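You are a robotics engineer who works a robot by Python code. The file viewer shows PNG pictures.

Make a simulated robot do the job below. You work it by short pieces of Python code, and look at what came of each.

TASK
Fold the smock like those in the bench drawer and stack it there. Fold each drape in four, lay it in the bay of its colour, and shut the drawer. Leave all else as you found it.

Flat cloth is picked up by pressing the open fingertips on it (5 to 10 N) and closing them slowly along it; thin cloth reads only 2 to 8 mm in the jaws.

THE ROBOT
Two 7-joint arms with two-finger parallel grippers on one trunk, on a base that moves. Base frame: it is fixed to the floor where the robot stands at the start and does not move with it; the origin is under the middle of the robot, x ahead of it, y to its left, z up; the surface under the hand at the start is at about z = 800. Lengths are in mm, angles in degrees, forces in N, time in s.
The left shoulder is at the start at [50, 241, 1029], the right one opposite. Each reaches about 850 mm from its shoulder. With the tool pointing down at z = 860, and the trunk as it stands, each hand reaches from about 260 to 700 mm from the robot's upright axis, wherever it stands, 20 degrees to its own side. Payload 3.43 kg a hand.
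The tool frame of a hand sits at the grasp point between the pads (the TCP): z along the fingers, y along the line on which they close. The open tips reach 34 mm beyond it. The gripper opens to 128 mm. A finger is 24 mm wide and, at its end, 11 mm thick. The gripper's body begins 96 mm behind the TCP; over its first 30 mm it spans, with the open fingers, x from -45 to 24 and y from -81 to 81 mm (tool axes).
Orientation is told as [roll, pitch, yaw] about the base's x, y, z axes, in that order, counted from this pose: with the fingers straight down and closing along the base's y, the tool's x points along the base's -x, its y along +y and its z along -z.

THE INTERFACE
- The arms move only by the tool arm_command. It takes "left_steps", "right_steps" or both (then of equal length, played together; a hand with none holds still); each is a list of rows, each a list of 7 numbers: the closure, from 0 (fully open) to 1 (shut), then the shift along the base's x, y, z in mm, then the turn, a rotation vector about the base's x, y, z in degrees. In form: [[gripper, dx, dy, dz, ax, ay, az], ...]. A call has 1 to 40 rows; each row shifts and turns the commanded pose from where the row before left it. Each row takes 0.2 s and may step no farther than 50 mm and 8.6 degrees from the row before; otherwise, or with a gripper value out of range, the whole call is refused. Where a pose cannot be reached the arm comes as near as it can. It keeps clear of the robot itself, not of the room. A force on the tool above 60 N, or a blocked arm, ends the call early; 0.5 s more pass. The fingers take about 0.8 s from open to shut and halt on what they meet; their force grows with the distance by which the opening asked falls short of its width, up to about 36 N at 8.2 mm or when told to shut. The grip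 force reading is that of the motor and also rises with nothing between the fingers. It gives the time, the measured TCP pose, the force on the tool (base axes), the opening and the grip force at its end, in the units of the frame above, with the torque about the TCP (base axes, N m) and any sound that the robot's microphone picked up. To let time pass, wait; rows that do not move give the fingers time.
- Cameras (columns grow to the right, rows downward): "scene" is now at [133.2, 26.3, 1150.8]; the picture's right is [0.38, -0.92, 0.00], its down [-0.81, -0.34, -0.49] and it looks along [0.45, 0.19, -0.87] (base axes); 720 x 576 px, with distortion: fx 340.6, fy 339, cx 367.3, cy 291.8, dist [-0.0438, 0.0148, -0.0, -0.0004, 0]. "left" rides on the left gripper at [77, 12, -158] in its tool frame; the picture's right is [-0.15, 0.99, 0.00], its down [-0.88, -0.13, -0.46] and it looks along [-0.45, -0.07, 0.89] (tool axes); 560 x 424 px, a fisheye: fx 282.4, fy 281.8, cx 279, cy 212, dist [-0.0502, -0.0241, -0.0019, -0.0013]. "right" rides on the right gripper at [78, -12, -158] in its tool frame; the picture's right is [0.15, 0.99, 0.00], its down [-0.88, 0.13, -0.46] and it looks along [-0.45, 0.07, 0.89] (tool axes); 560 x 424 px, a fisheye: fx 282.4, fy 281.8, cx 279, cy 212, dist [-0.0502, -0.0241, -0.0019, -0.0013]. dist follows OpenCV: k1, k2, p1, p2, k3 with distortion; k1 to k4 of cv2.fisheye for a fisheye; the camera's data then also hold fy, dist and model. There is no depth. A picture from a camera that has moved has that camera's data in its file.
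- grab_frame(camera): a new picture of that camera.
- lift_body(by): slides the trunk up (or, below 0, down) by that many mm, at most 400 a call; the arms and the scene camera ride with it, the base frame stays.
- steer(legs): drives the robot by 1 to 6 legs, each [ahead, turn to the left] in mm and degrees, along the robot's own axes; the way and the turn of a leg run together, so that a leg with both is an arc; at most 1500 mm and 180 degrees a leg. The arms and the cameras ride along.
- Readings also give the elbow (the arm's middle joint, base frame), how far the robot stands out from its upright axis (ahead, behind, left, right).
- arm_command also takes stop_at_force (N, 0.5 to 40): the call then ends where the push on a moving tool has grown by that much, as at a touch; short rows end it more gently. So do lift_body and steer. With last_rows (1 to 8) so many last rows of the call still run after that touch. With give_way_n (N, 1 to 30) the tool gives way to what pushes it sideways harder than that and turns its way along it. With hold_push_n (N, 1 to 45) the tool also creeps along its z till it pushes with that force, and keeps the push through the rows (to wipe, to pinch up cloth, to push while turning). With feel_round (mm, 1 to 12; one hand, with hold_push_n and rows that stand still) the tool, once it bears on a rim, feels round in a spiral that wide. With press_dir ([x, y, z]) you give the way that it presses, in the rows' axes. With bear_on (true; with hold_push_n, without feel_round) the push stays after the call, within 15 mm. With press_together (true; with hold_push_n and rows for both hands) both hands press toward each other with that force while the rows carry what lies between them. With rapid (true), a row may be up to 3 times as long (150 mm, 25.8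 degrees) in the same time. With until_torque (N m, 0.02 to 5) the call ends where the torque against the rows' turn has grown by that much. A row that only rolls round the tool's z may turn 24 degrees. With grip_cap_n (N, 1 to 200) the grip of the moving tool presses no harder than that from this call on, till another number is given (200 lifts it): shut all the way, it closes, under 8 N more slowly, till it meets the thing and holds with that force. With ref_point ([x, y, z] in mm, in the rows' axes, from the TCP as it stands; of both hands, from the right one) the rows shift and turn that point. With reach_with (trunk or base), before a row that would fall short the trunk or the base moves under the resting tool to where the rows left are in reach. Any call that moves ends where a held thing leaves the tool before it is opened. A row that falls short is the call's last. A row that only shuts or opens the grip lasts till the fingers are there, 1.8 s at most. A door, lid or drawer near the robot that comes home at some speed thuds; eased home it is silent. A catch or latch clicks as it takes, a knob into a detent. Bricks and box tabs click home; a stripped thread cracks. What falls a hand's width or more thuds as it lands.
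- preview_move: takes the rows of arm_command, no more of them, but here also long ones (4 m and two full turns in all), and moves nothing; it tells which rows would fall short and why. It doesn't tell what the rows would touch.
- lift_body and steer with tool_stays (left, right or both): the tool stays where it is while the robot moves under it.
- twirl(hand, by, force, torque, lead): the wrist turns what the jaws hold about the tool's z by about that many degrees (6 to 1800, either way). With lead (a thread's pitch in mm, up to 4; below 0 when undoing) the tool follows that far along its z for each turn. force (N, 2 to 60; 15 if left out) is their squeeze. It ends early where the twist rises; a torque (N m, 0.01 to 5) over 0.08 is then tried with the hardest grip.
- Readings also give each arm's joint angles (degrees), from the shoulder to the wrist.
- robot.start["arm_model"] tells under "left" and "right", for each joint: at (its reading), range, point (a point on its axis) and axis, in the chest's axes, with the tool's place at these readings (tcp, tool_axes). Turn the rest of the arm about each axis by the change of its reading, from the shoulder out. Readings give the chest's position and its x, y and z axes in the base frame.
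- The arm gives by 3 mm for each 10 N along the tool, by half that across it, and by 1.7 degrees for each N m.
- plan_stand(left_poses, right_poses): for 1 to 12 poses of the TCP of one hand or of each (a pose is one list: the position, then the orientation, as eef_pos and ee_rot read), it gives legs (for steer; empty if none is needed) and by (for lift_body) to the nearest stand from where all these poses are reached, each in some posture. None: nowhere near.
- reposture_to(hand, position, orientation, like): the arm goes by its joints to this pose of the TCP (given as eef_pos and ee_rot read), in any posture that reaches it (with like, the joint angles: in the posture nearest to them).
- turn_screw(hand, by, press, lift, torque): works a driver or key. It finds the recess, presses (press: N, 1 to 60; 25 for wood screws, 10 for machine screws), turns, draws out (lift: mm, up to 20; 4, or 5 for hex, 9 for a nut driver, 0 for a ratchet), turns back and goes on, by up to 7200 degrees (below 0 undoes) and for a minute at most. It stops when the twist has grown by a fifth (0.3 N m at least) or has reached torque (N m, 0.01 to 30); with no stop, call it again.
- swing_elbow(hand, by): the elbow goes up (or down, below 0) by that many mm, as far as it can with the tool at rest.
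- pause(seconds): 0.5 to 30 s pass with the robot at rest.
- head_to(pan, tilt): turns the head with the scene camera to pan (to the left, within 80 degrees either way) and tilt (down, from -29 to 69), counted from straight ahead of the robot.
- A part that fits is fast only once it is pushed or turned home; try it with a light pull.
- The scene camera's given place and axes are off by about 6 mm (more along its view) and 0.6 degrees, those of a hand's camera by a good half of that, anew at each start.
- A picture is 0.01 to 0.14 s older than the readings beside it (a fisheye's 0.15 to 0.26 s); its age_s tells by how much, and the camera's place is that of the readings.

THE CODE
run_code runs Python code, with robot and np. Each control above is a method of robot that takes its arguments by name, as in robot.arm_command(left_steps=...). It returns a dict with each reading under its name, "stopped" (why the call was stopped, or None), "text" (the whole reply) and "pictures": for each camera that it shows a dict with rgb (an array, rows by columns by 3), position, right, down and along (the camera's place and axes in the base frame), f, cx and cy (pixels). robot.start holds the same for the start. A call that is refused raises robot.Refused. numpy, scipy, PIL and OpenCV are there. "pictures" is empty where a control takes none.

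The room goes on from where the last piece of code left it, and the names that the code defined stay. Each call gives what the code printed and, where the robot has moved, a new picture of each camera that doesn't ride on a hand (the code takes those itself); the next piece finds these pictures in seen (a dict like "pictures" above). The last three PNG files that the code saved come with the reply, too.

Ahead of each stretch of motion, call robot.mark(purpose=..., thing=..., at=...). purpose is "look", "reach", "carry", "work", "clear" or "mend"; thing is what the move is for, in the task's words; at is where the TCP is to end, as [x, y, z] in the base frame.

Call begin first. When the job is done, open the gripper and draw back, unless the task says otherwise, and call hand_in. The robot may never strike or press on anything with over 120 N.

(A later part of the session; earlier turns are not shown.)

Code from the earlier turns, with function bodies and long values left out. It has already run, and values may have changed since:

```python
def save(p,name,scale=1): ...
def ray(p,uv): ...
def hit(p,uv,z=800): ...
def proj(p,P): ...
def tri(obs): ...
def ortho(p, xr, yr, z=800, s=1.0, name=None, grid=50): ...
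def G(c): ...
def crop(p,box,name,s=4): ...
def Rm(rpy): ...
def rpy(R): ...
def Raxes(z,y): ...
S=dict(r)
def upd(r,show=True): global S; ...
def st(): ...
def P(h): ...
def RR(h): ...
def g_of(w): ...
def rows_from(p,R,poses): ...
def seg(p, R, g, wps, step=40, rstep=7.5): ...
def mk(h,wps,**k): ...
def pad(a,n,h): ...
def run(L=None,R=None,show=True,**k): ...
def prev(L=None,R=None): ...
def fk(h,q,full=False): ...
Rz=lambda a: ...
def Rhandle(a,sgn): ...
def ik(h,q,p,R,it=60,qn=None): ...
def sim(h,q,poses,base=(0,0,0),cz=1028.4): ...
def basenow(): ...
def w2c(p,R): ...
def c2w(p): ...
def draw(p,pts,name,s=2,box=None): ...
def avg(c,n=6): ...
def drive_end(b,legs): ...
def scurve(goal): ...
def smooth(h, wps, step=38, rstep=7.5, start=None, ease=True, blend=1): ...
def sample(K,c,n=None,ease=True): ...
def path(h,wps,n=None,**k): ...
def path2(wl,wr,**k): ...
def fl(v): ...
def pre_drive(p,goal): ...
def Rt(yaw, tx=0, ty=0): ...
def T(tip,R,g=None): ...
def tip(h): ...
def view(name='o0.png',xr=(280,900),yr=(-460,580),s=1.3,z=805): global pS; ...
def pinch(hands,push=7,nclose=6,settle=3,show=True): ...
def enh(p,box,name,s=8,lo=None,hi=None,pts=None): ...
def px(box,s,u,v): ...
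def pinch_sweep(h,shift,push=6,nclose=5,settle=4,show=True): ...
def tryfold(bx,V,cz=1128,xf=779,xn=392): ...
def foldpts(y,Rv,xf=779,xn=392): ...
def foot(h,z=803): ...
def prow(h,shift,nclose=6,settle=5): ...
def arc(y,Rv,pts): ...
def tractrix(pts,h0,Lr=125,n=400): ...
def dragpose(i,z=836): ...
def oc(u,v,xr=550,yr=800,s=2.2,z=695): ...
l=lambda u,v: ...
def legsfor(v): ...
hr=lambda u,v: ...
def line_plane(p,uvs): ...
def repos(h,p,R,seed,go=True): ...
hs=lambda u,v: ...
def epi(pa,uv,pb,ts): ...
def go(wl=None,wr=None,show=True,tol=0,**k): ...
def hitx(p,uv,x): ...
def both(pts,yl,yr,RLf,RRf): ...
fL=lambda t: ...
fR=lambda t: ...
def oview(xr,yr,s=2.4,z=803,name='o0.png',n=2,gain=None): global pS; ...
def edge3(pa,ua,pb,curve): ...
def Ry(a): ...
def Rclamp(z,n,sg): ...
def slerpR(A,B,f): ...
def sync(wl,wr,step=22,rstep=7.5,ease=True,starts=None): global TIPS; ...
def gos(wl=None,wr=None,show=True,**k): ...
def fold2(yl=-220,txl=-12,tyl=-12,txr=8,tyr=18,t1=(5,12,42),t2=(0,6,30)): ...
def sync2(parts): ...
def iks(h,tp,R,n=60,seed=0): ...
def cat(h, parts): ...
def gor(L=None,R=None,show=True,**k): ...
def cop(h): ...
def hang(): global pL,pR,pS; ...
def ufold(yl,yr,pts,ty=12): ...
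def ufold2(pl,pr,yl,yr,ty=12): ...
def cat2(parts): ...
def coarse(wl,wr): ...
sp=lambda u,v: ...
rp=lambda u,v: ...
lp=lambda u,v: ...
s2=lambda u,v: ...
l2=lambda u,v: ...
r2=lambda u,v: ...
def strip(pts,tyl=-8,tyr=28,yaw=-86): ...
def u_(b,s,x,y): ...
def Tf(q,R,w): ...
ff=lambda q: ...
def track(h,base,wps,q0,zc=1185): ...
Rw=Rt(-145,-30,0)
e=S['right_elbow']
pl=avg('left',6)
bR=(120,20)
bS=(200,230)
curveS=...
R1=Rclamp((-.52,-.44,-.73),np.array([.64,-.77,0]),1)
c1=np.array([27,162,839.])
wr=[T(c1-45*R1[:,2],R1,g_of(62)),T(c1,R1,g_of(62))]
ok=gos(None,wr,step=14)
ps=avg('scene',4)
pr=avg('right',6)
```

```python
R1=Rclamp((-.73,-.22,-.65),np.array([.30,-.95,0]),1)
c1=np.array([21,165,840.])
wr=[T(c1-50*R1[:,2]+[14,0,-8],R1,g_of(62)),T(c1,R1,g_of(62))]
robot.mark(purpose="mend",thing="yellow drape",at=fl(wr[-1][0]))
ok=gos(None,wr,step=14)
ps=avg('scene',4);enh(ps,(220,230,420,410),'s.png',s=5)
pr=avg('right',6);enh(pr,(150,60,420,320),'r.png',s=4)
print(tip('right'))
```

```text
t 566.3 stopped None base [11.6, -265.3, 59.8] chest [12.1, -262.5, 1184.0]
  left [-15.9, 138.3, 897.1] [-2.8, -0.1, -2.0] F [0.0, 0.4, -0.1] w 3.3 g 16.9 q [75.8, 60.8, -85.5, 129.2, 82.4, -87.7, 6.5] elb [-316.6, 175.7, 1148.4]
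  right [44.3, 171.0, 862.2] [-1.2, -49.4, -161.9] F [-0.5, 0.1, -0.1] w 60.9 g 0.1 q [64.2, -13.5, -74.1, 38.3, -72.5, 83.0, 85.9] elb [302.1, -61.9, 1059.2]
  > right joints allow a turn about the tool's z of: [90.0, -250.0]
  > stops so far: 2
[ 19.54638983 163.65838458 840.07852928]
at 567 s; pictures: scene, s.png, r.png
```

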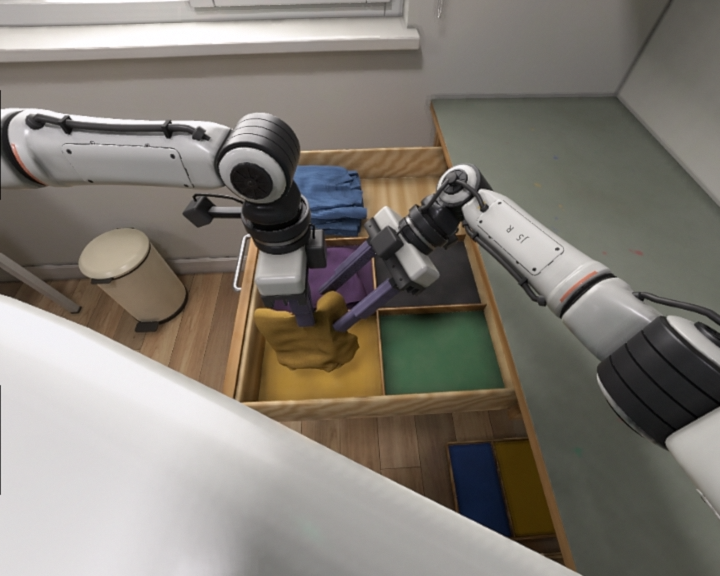

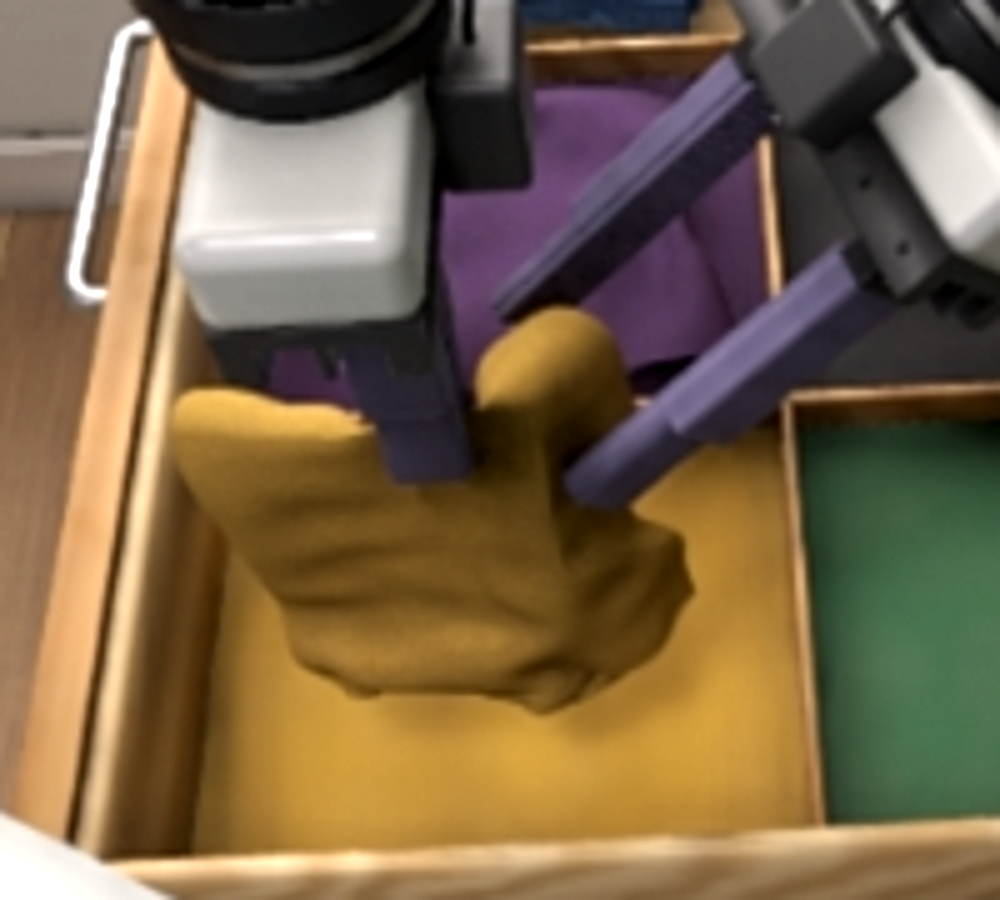

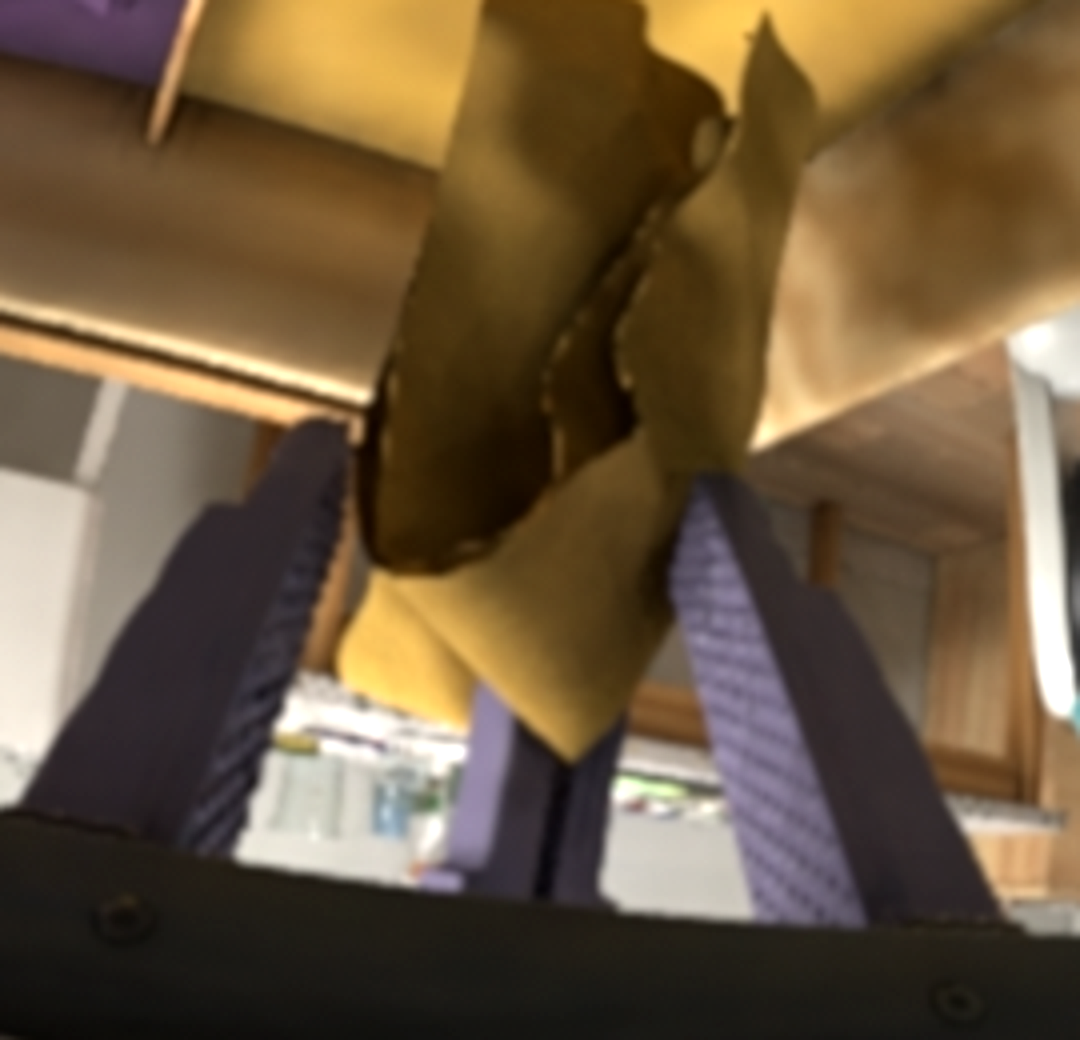

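```python
R2=Rclamp((-.74,-.06,-.67),np.array([.08,-1,0]),1)
wr=[T([21,158,840],R1,g_of(52)),T([30,146,841],slerpR(R1,R2,.6),g_of(24)),T([35,141,842],R2,g_of(4)),T([35,141,842],R2,1)]
robot.mark(purpose="mend",thing="yellow drape",at=fl(wr[-1][0]))
L,R_=sync(None,wr,step=4,ease=False);R_+=[[1,0,0,0,0,0,0]]
ok=gor(None,R_)
ps=avg('scene',4);enh(ps,(220,230,420,410),'s.png',s=5)
pr=avg('right',6);enh(pr,(150,20,420,320),'r.png',s=3)
pl=avg('left',4);enh(pl,(170,40,420,300),'l.png',s=3)
print(tip('right'))
```

```text
t 569.1 stopped None base [11.6, -265.3, 59.8] chest [12.2, -262.5, 1184.0]
  left [-15.8, 138.4, 897.2] [-2.8, -0.3, -1.8] F [0.5, -0.1, 1.2] w 3.3 g 16.5 q [75.8, 60.8, -85.5, 129.2, 82.4, -87.7, 6.4] elb [-316.6, 175.7, 1148.4]
  right [60.0, 144.0, 865.3] [0.2, -48.1, -175.7] F [-0.4, -0.5, -0.4] w 3.0 g 7.3 q [60.0, 3.4, -75.8, 69.4, -77.3, 69.8, 109.2] elb [379.1, -106.0, 1033.1]
  > right joints allow a turn about the tool's z of: [60.0, -280.0]
  > stops so far: 2
[ 34.77369449 141.98420739 842.59383145]
at 570 s; pictures: scene, s.png, r.png, l.png
```

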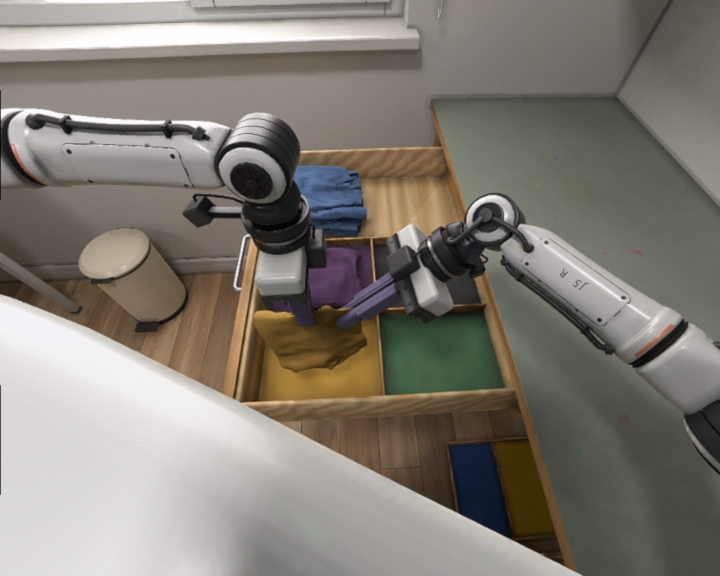

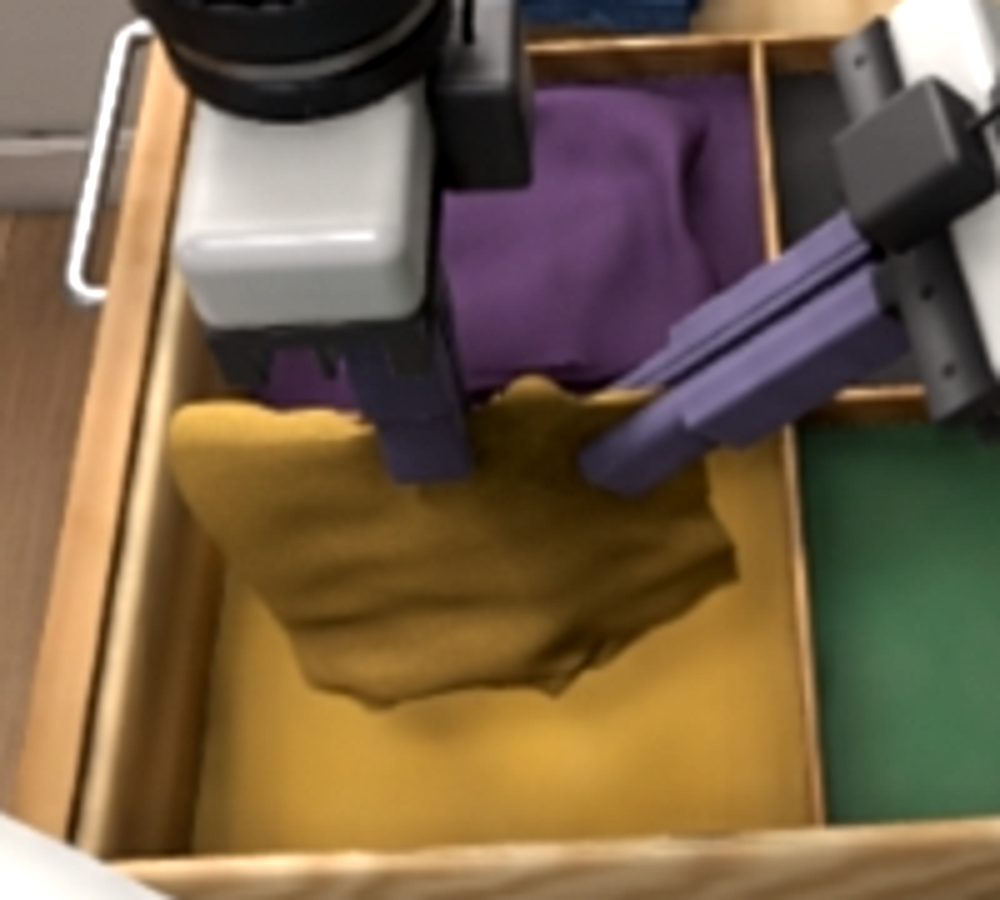

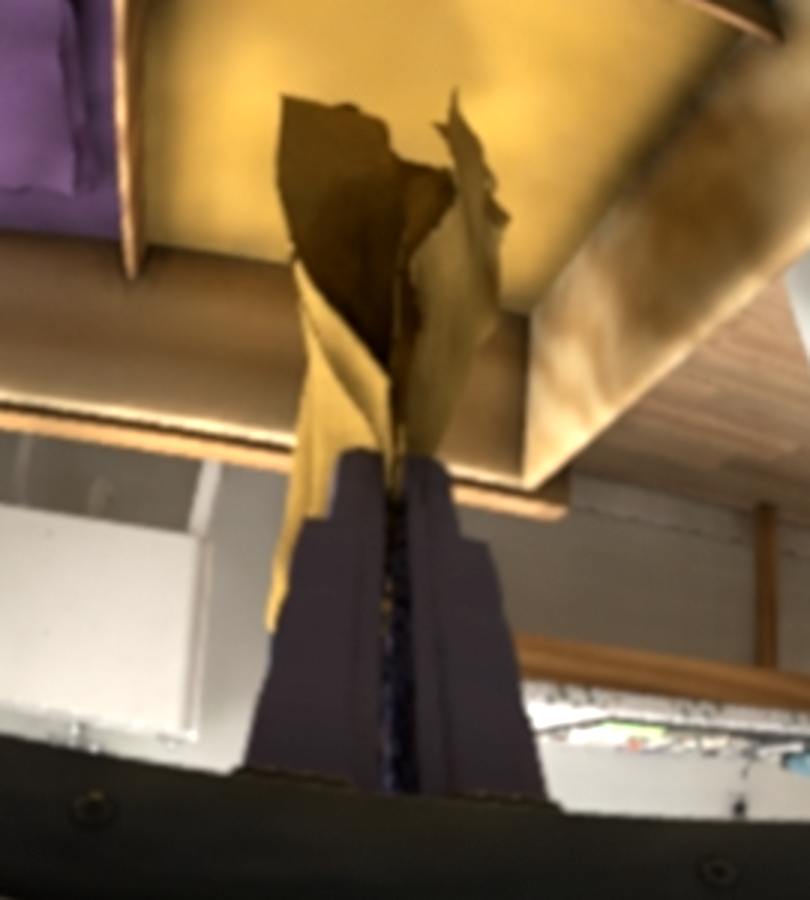

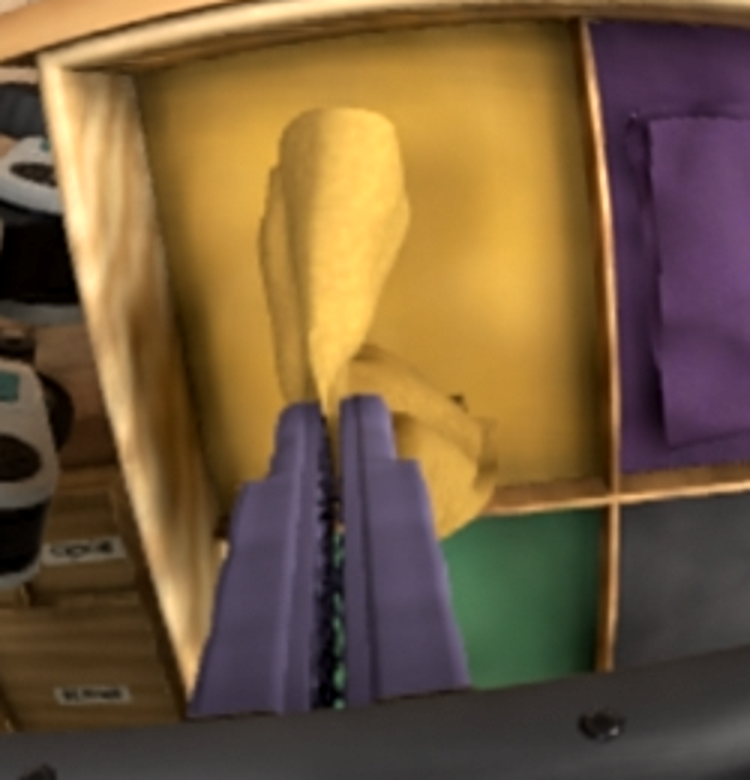

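```python
R3=Rclamp((-.66,0,-.75),np.array([-.03,-1,0]),1)
robot.mark(purpose="mend",thing="yellow drape",at=[72,135,872])
ok=gos(None,[T([50,135,846],R3,1)],step=4,stop_at_force=2.5)
ps=avg('scene',4);enh(ps,(220,230,420,410),'s.png',s=5)
pr=avg('right',6);enh(pr,(150,20,420,320),'r.png',s=3)
pl=avg('left',4);enh(pl,(170,40,420,300),'l.png',s=3)
print(tip('right'))
```

```text
t 571.4 stopped stopped in row 6 (right hand): the force on the tool changed by as much as was asked; the commanded pose now lies on the row's line, as far along as the tool got base [11.6, -265.4, 59.8] chest [12.1, -262.6, 1184.1]
  left [-14.1, 140.1, 897.0] [-2.8, -0.3, -1.8] F [1.6, -1.2, -0.8] w 3.3 g 16.3 q [75.8, 60.6, -85.5, 129.1, 82.4, -87.7, 6.5] elb [-315.5, 176.5, 1142.4]
  right [67.7, 139.4, 868.6] [0.4, -44.2, -179.0] F [-1.5, -0.1, 0.8] w 3.0 g 7.0 q [61.7, 5.8, -77.7, 75.5, -80.9, 67.7, 117.3] elb [393.0, -110.2, 1041.7]
  > right joints allow a turn about the tool's z of: [50.0, -290.0]
  > stops so far: 2
  > stopped in row 6 (right hand): the force on the tool changed by as much as was asked; the commanded pose now lies on the row's line, as far along as the tool got
[ 44.00471678 138.74899829 844.22563334]
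at 572 s; pictures: scene, s.png, r.png, l.png
```

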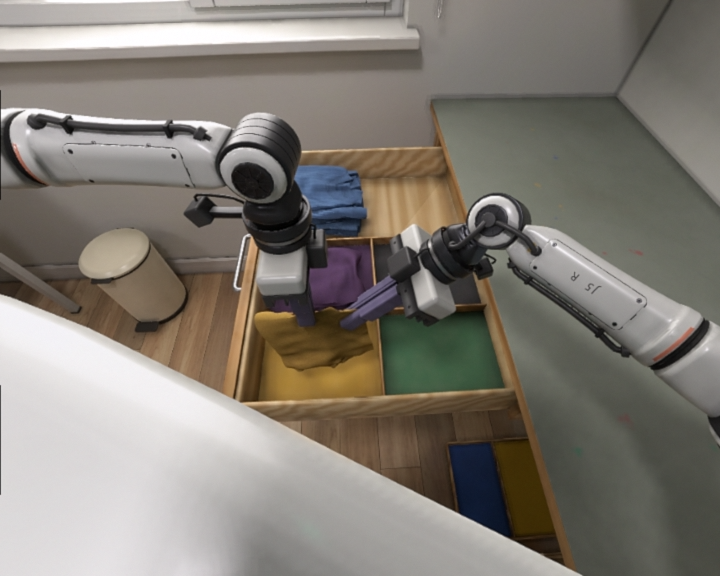

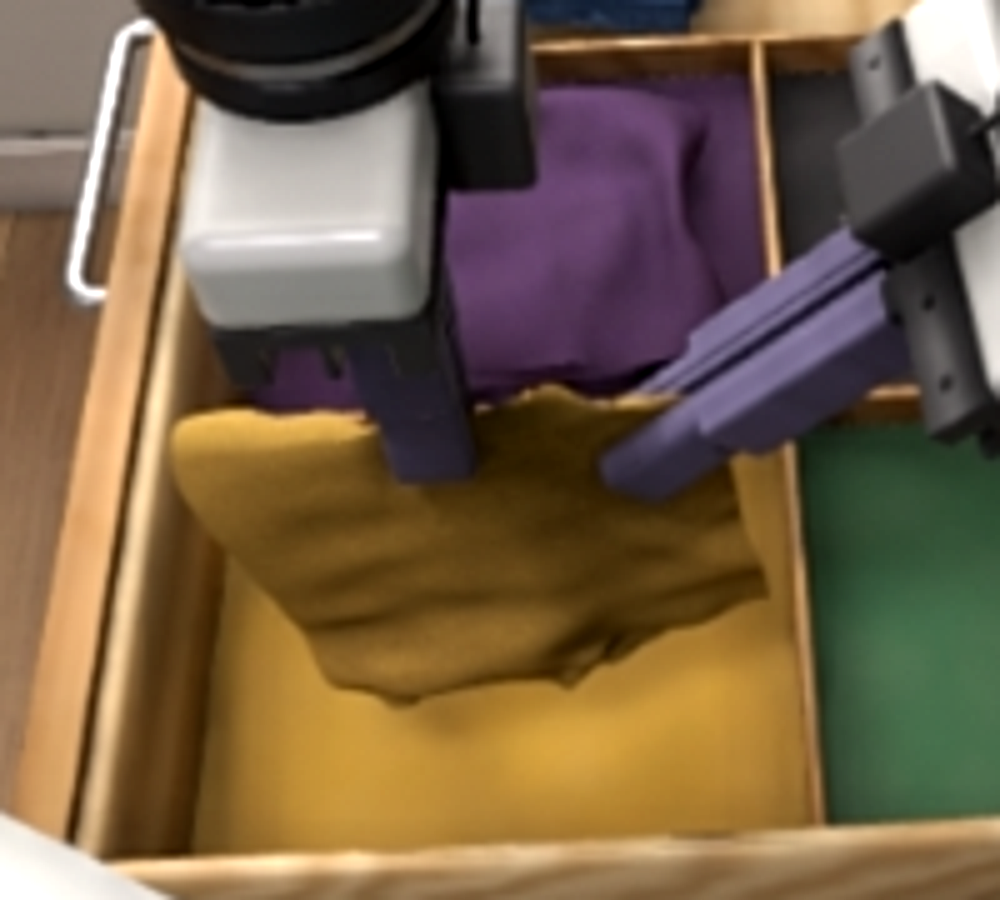

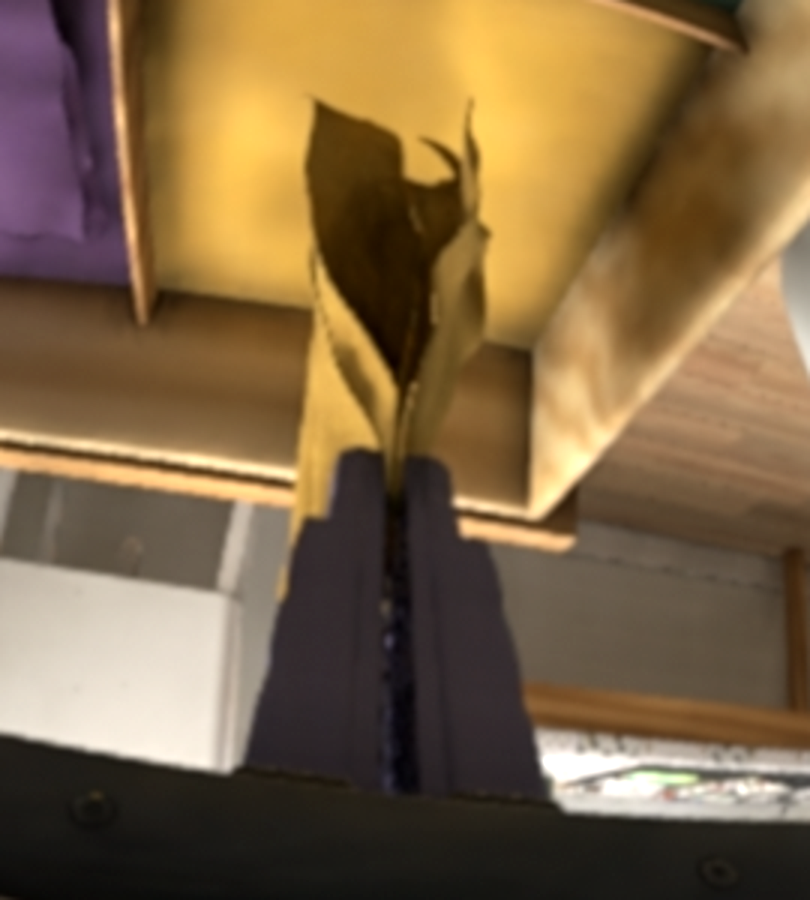

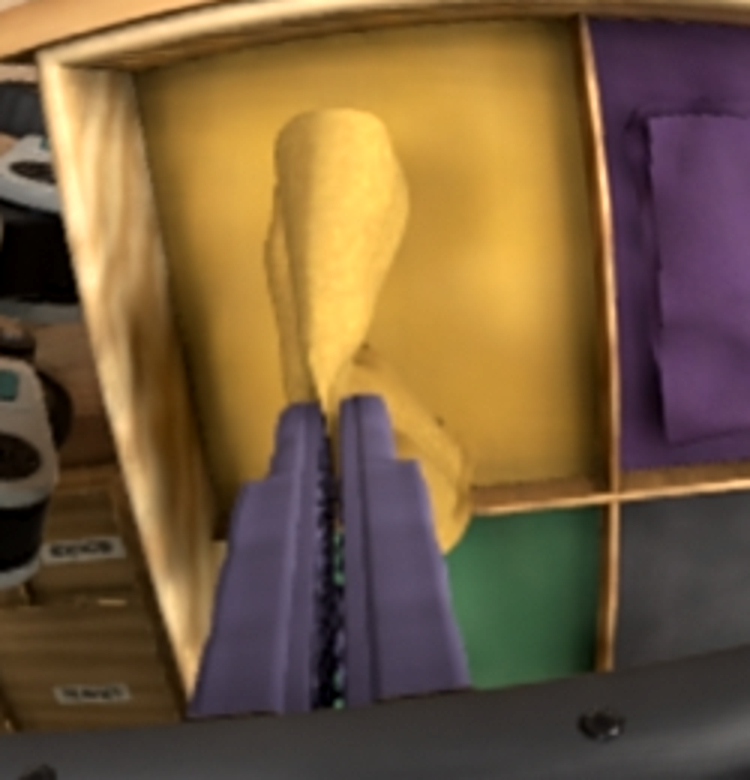

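```python
RL_=RR('left').copy();RR_=RR('right').copy();off=tip('right')-tip('left')+[-1.5,0,0]
pts=[(-14,100,852),(-14,86,828),(-14,95,806),(-14,124,780),(-14,160,750),(-14,181,730)]
wl=[T(p,RL_,1) for p in pts];wr=[T(np.array(p)+off,RR_,1) for p in pts]
robot.mark(purpose="carry",thing="yellow drape",at=fl(wl[-1][0]))
ok=gos(wl,wr,step=12)
ps=avg('scene',4);enh(ps,(220,250,420,420),'s.png',s=5)
pr=avg('right',6);enh(pr,(100,0,500,320),'r.png',s=3)
pl=avg('left',4);enh(pl,(80,0,460,320),'l.png',s=3)
print(tip('left'),tip('right'))
```

```text
t 576.4 stopped None base [11.6, -265.4, 59.8] chest [12.2, -262.6, 1184.2]
  left [-14.5, 182.5, 764.7] [-2.8, -0.4, -2.0] F [-0.2, -0.4, -0.9] w 3.3 g 16.0 q [63.8, 55.8, -93.8, 110.8, 69.2, -72.0, -3.3] elb [-300.5, 174.1, 1099.9]
  right [65.5, 182.1, 736.2] [0.5, -44.3, -179.0] F [-1.0, 1.0, 0.2] w 3.0 g 6.9 q [54.3, -12.9, -77.7, 31.0, -78.1, 66.4, 86.4] elb [289.5, -85.9, 1018.8]
  > left joints allow a turn about the tool's z of: [170.0, -180.0]
  > right joints allow a turn about the tool's z of: [80.0, -260.0]
  > stops so far: 2
[-14.32102925 180.83184564 730.7414189 ] [ 41.76357915 181.38893183 711.8673736 ]
at 576 s; pictures: scene, s.png, r.png, l.png
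```

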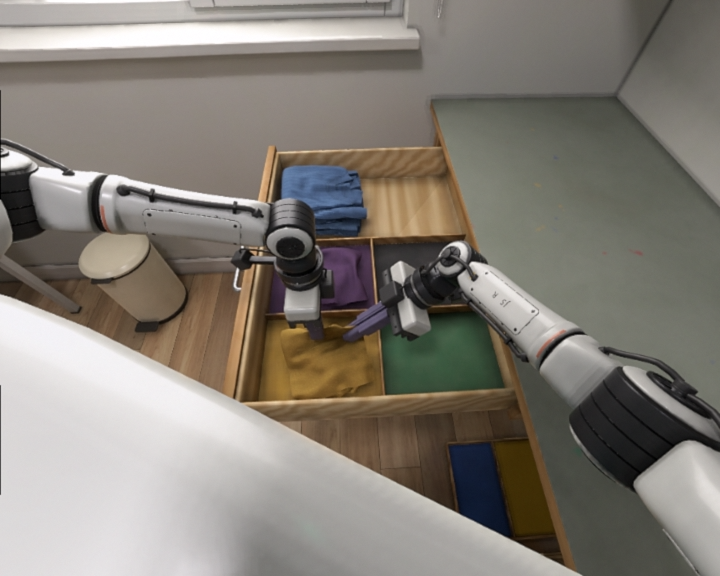

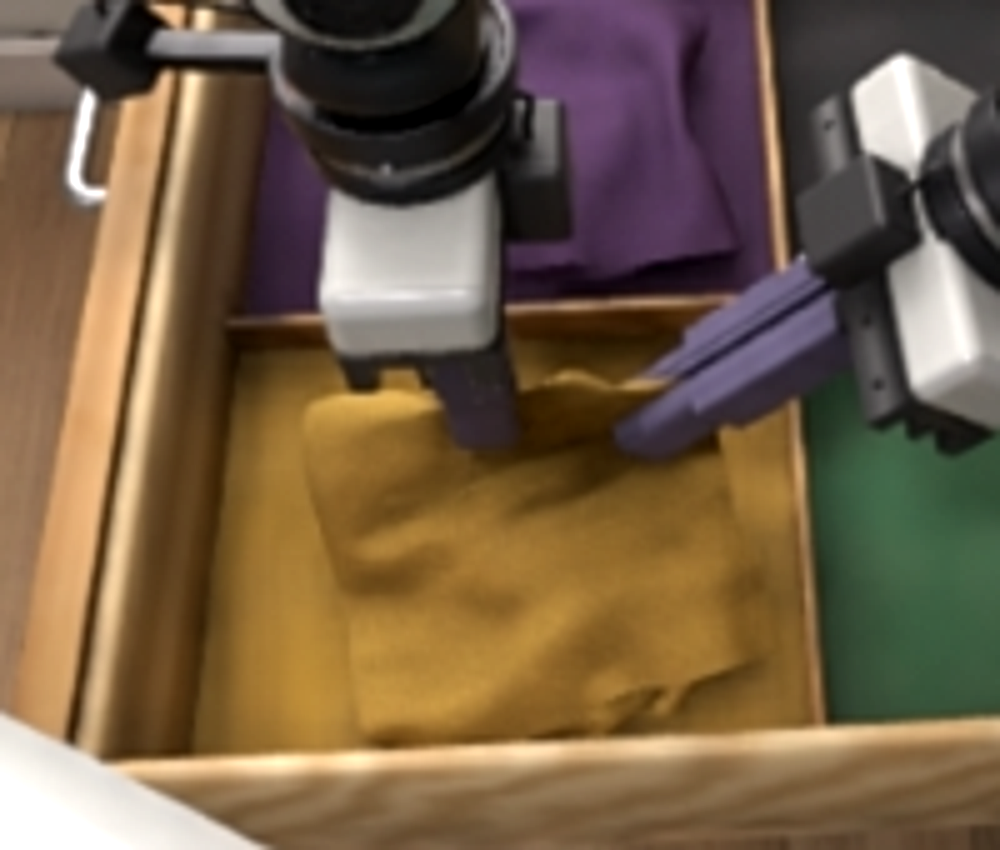

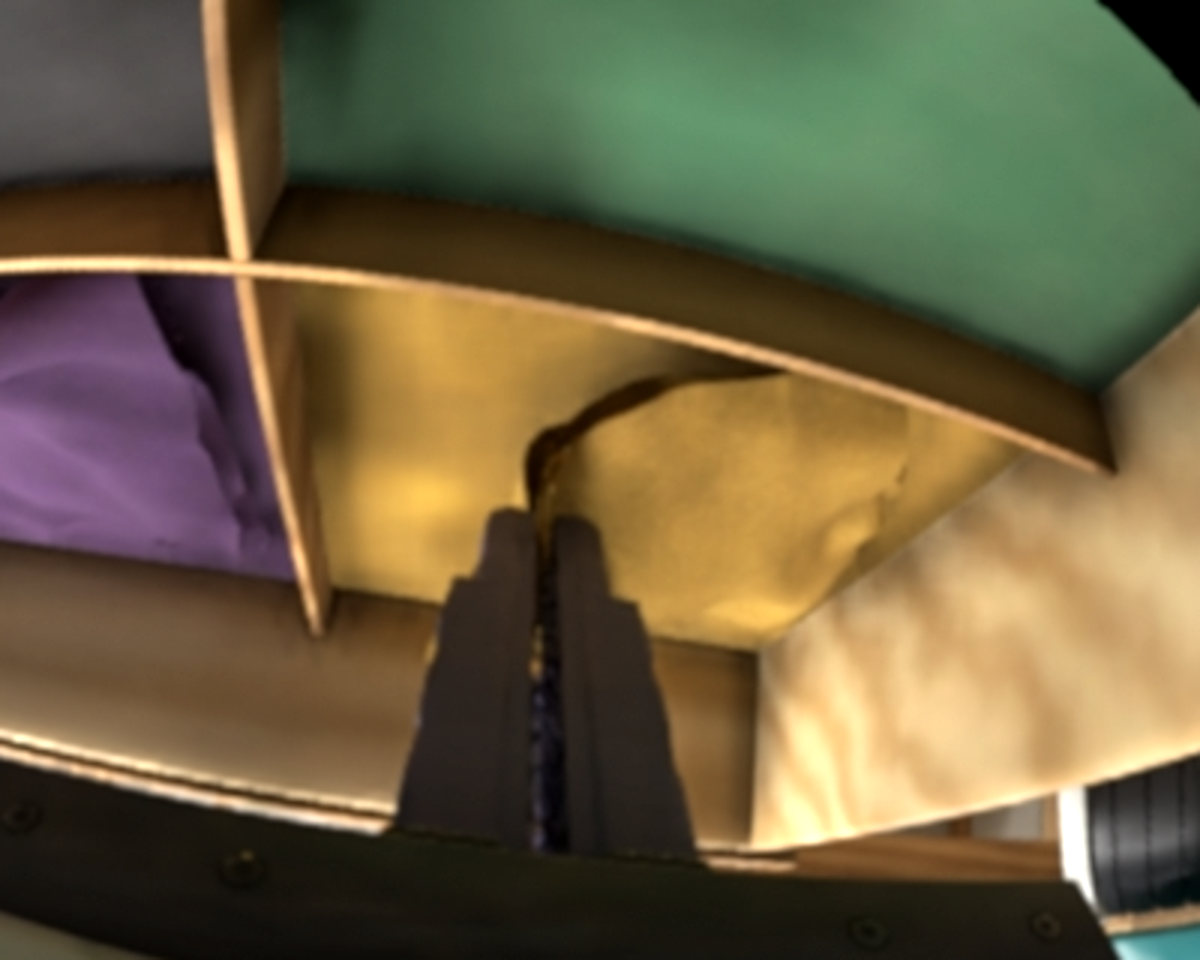

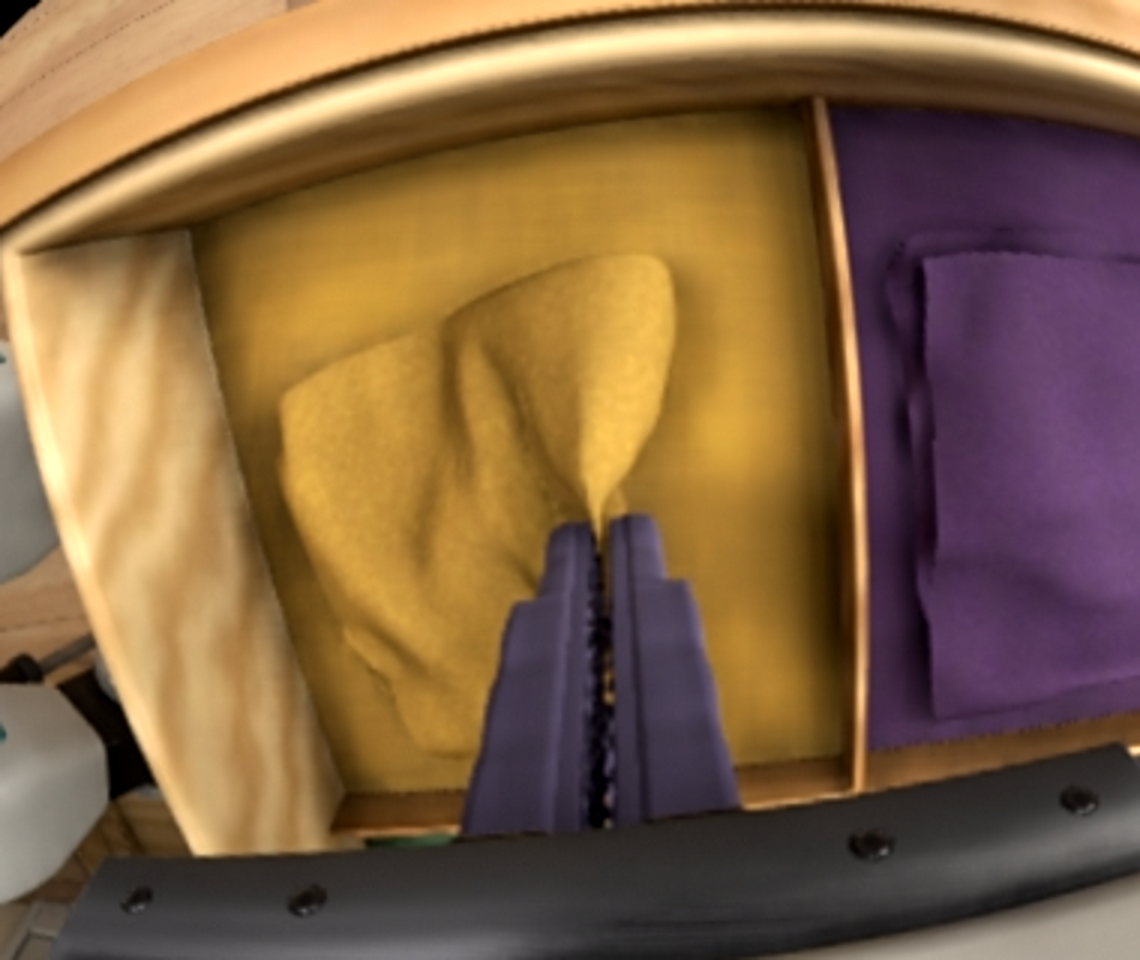

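```python
t0=tip('right');d=RR_[:,2]
Rl3=Rt(-2,0,-24)
p1=(None,[T(t0-[0,0,0],RR_,g_of(14)),T(t0-4*d,RR_,g_of(26))],dict(step=2.5,ease=False))
p2=([T([-14,181,730],RL_,1),T([-14,207,704],Rt(-2,0,-14),1),T([-14,226,682],Rl3,1)],
    [T(t0-42*d,RR_,g_of(28)),T([115,160,800],Rt(-170,-36,0),g_of(30)),T([190,120,880],Rt(-150,-20,4),g_of(32))],dict(step=18))
L,R_=cat2([p1,p2])
robot.mark(purpose="carry",thing="yellow drape",at=[-14,240,713])
ok=gor(L,R_)
ps=avg('scene',4);enh(ps,(220,250,420,420),'s.png',s=5)
pl=avg('left',4);enh(pl,(60,0,460,320),'l.png',s=3)
print(tip('left'),tip('right'))
```

```text
t 580.2 stopped None base [11.6, -265.4, 59.8] chest [12.2, -262.6, 1184.2]
  left [-14.6, 236.8, 714.6] [-23.7, -0.7, -1.8] F [0.2, -0.6, 1.0] w 3.3 g 16.4 q [59.7, 42.7, -88.8, 69.1, 96.0, -77.5, -39.0] elb [-240.5, 181.1, 1067.1]
  right [202.6, 115.7, 911.8] [-13.8, -15.0, -148.4] F [1.2, 0.4, -0.1] w 31.2 g 0.0 q [76.2, 20.6, -82.1, 94.3, -90.6, 77.5, 101.3] elb [467.9, -135.8, 1118.5]
  > left joints allow a turn about the tool's z of: [130.0, -210.0]
  > right joints allow a turn about the tool's z of: [70.0, -270.0]
  > stops so far: 2
[-14.64910804 223.12857209 683.46979526] [191.07168557 118.12972624 879.90651482]
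at 580 s; pictures: scene, s.png, l.png
```

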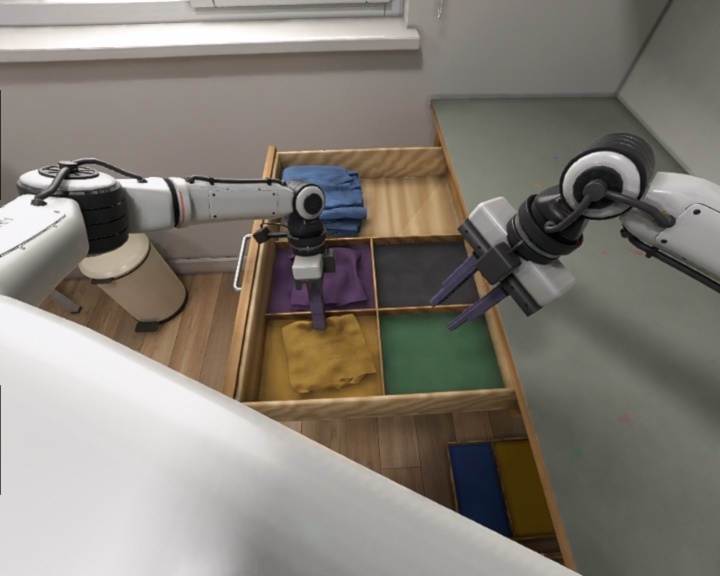

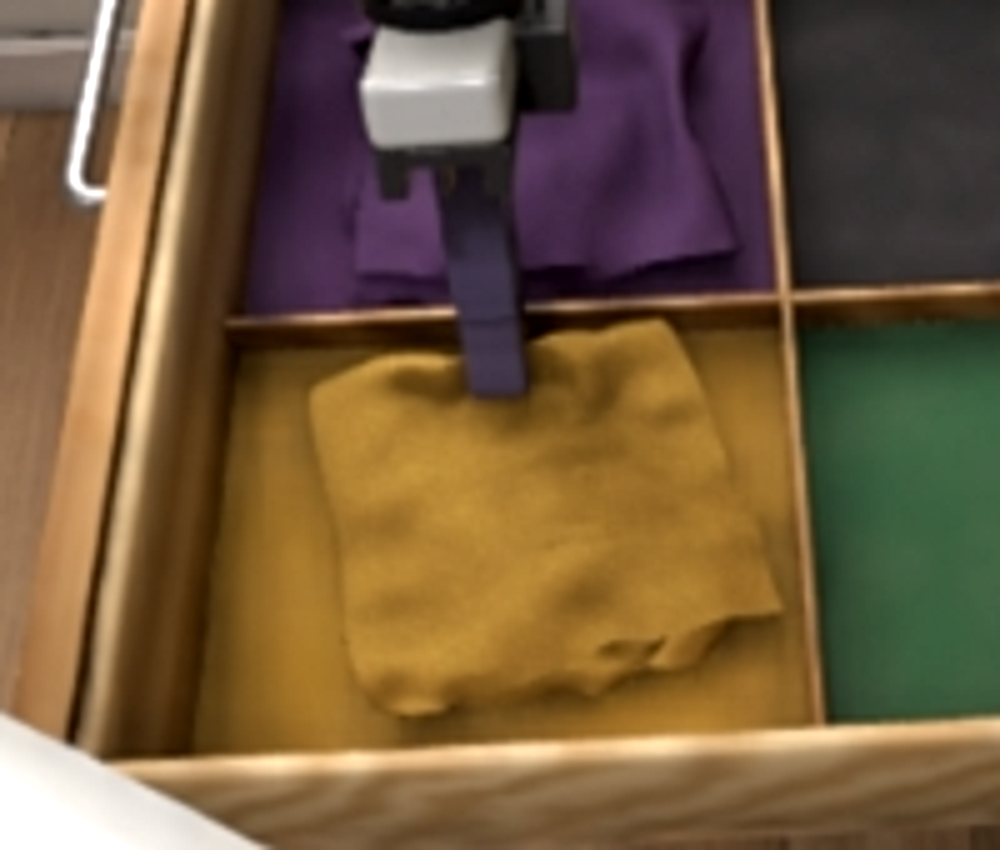

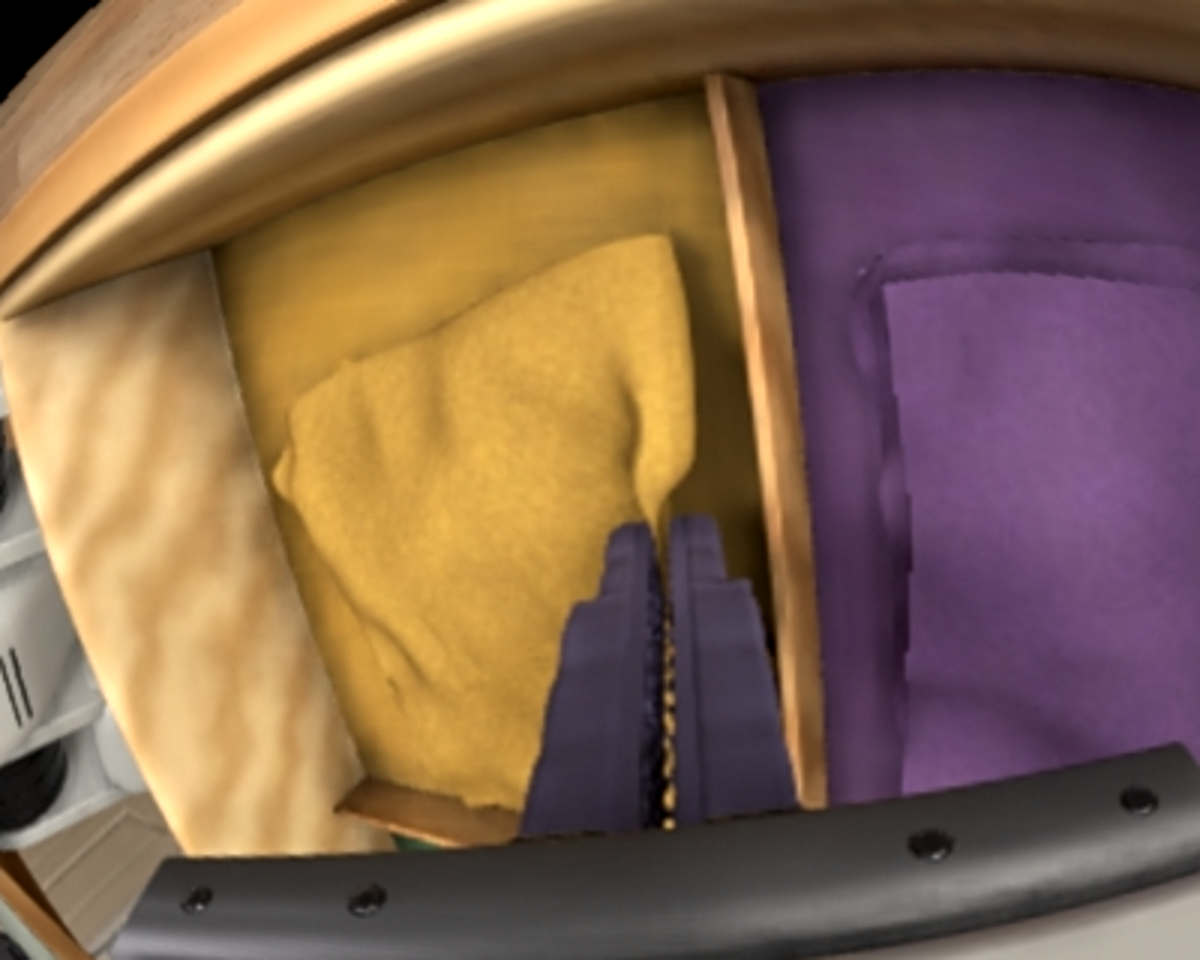

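```python
robot.mark(purpose="clear",thing="yellow drape",at=[40,170,950])
R_=cat('left',[([T([-14.5,224,683],Rl3,g_of(12)),T([-14.5,225,684],Rl3,g_of(20))],dict(step=2,ease=False)),
  ([T([-14,238,705],Rl3,g_of(22)),T([-5,235,790],Rt(-12,0,-14),g_of(28)),T([45,185,920],Rt(-30,0,0),g_of(32))],dict(step=28))])
ok=gor(R_,None)
ps=avg('scene',6);enh(ps,(220,250,420,420),'s.png',s=5)
pl=avg('left',6);enh(pl,(100,0,460,300),'l.png',s=3)
oview((-220,200),(-20,520),s=2,z=672)
```

```text
t 583.7 stopped None base [11.6, -265.3, 59.8] chest [11.7, -261.4, 1183.7]
  left [46.2, 186.7, 952.2] [-0.3, -0.1, -29.9] F [0.4, 0.6, -0.4] w 35.2 g 0.1 q [84.8, 48.9, -83.3, 115.4, 88.5, -94.0, -23.2] elb [-251.6, 201.3, 1167.9]
  right [202.4, 116.0, 911.7] [-13.7, -15.0, -148.3] F [0.1, 0.3, -0.2] w 31.2 g 0.1 q [76.2, 20.5, -82.0, 94.1, -90.5, 77.6, 101.3] elb [467.9, -135.8, 1118.5]
  > left joints allow a turn about the tool's z of: [140.0, -190.0]
  > stops so far: 2
at 584 s; pictures: scene, s.png, l.png, o0.png
```

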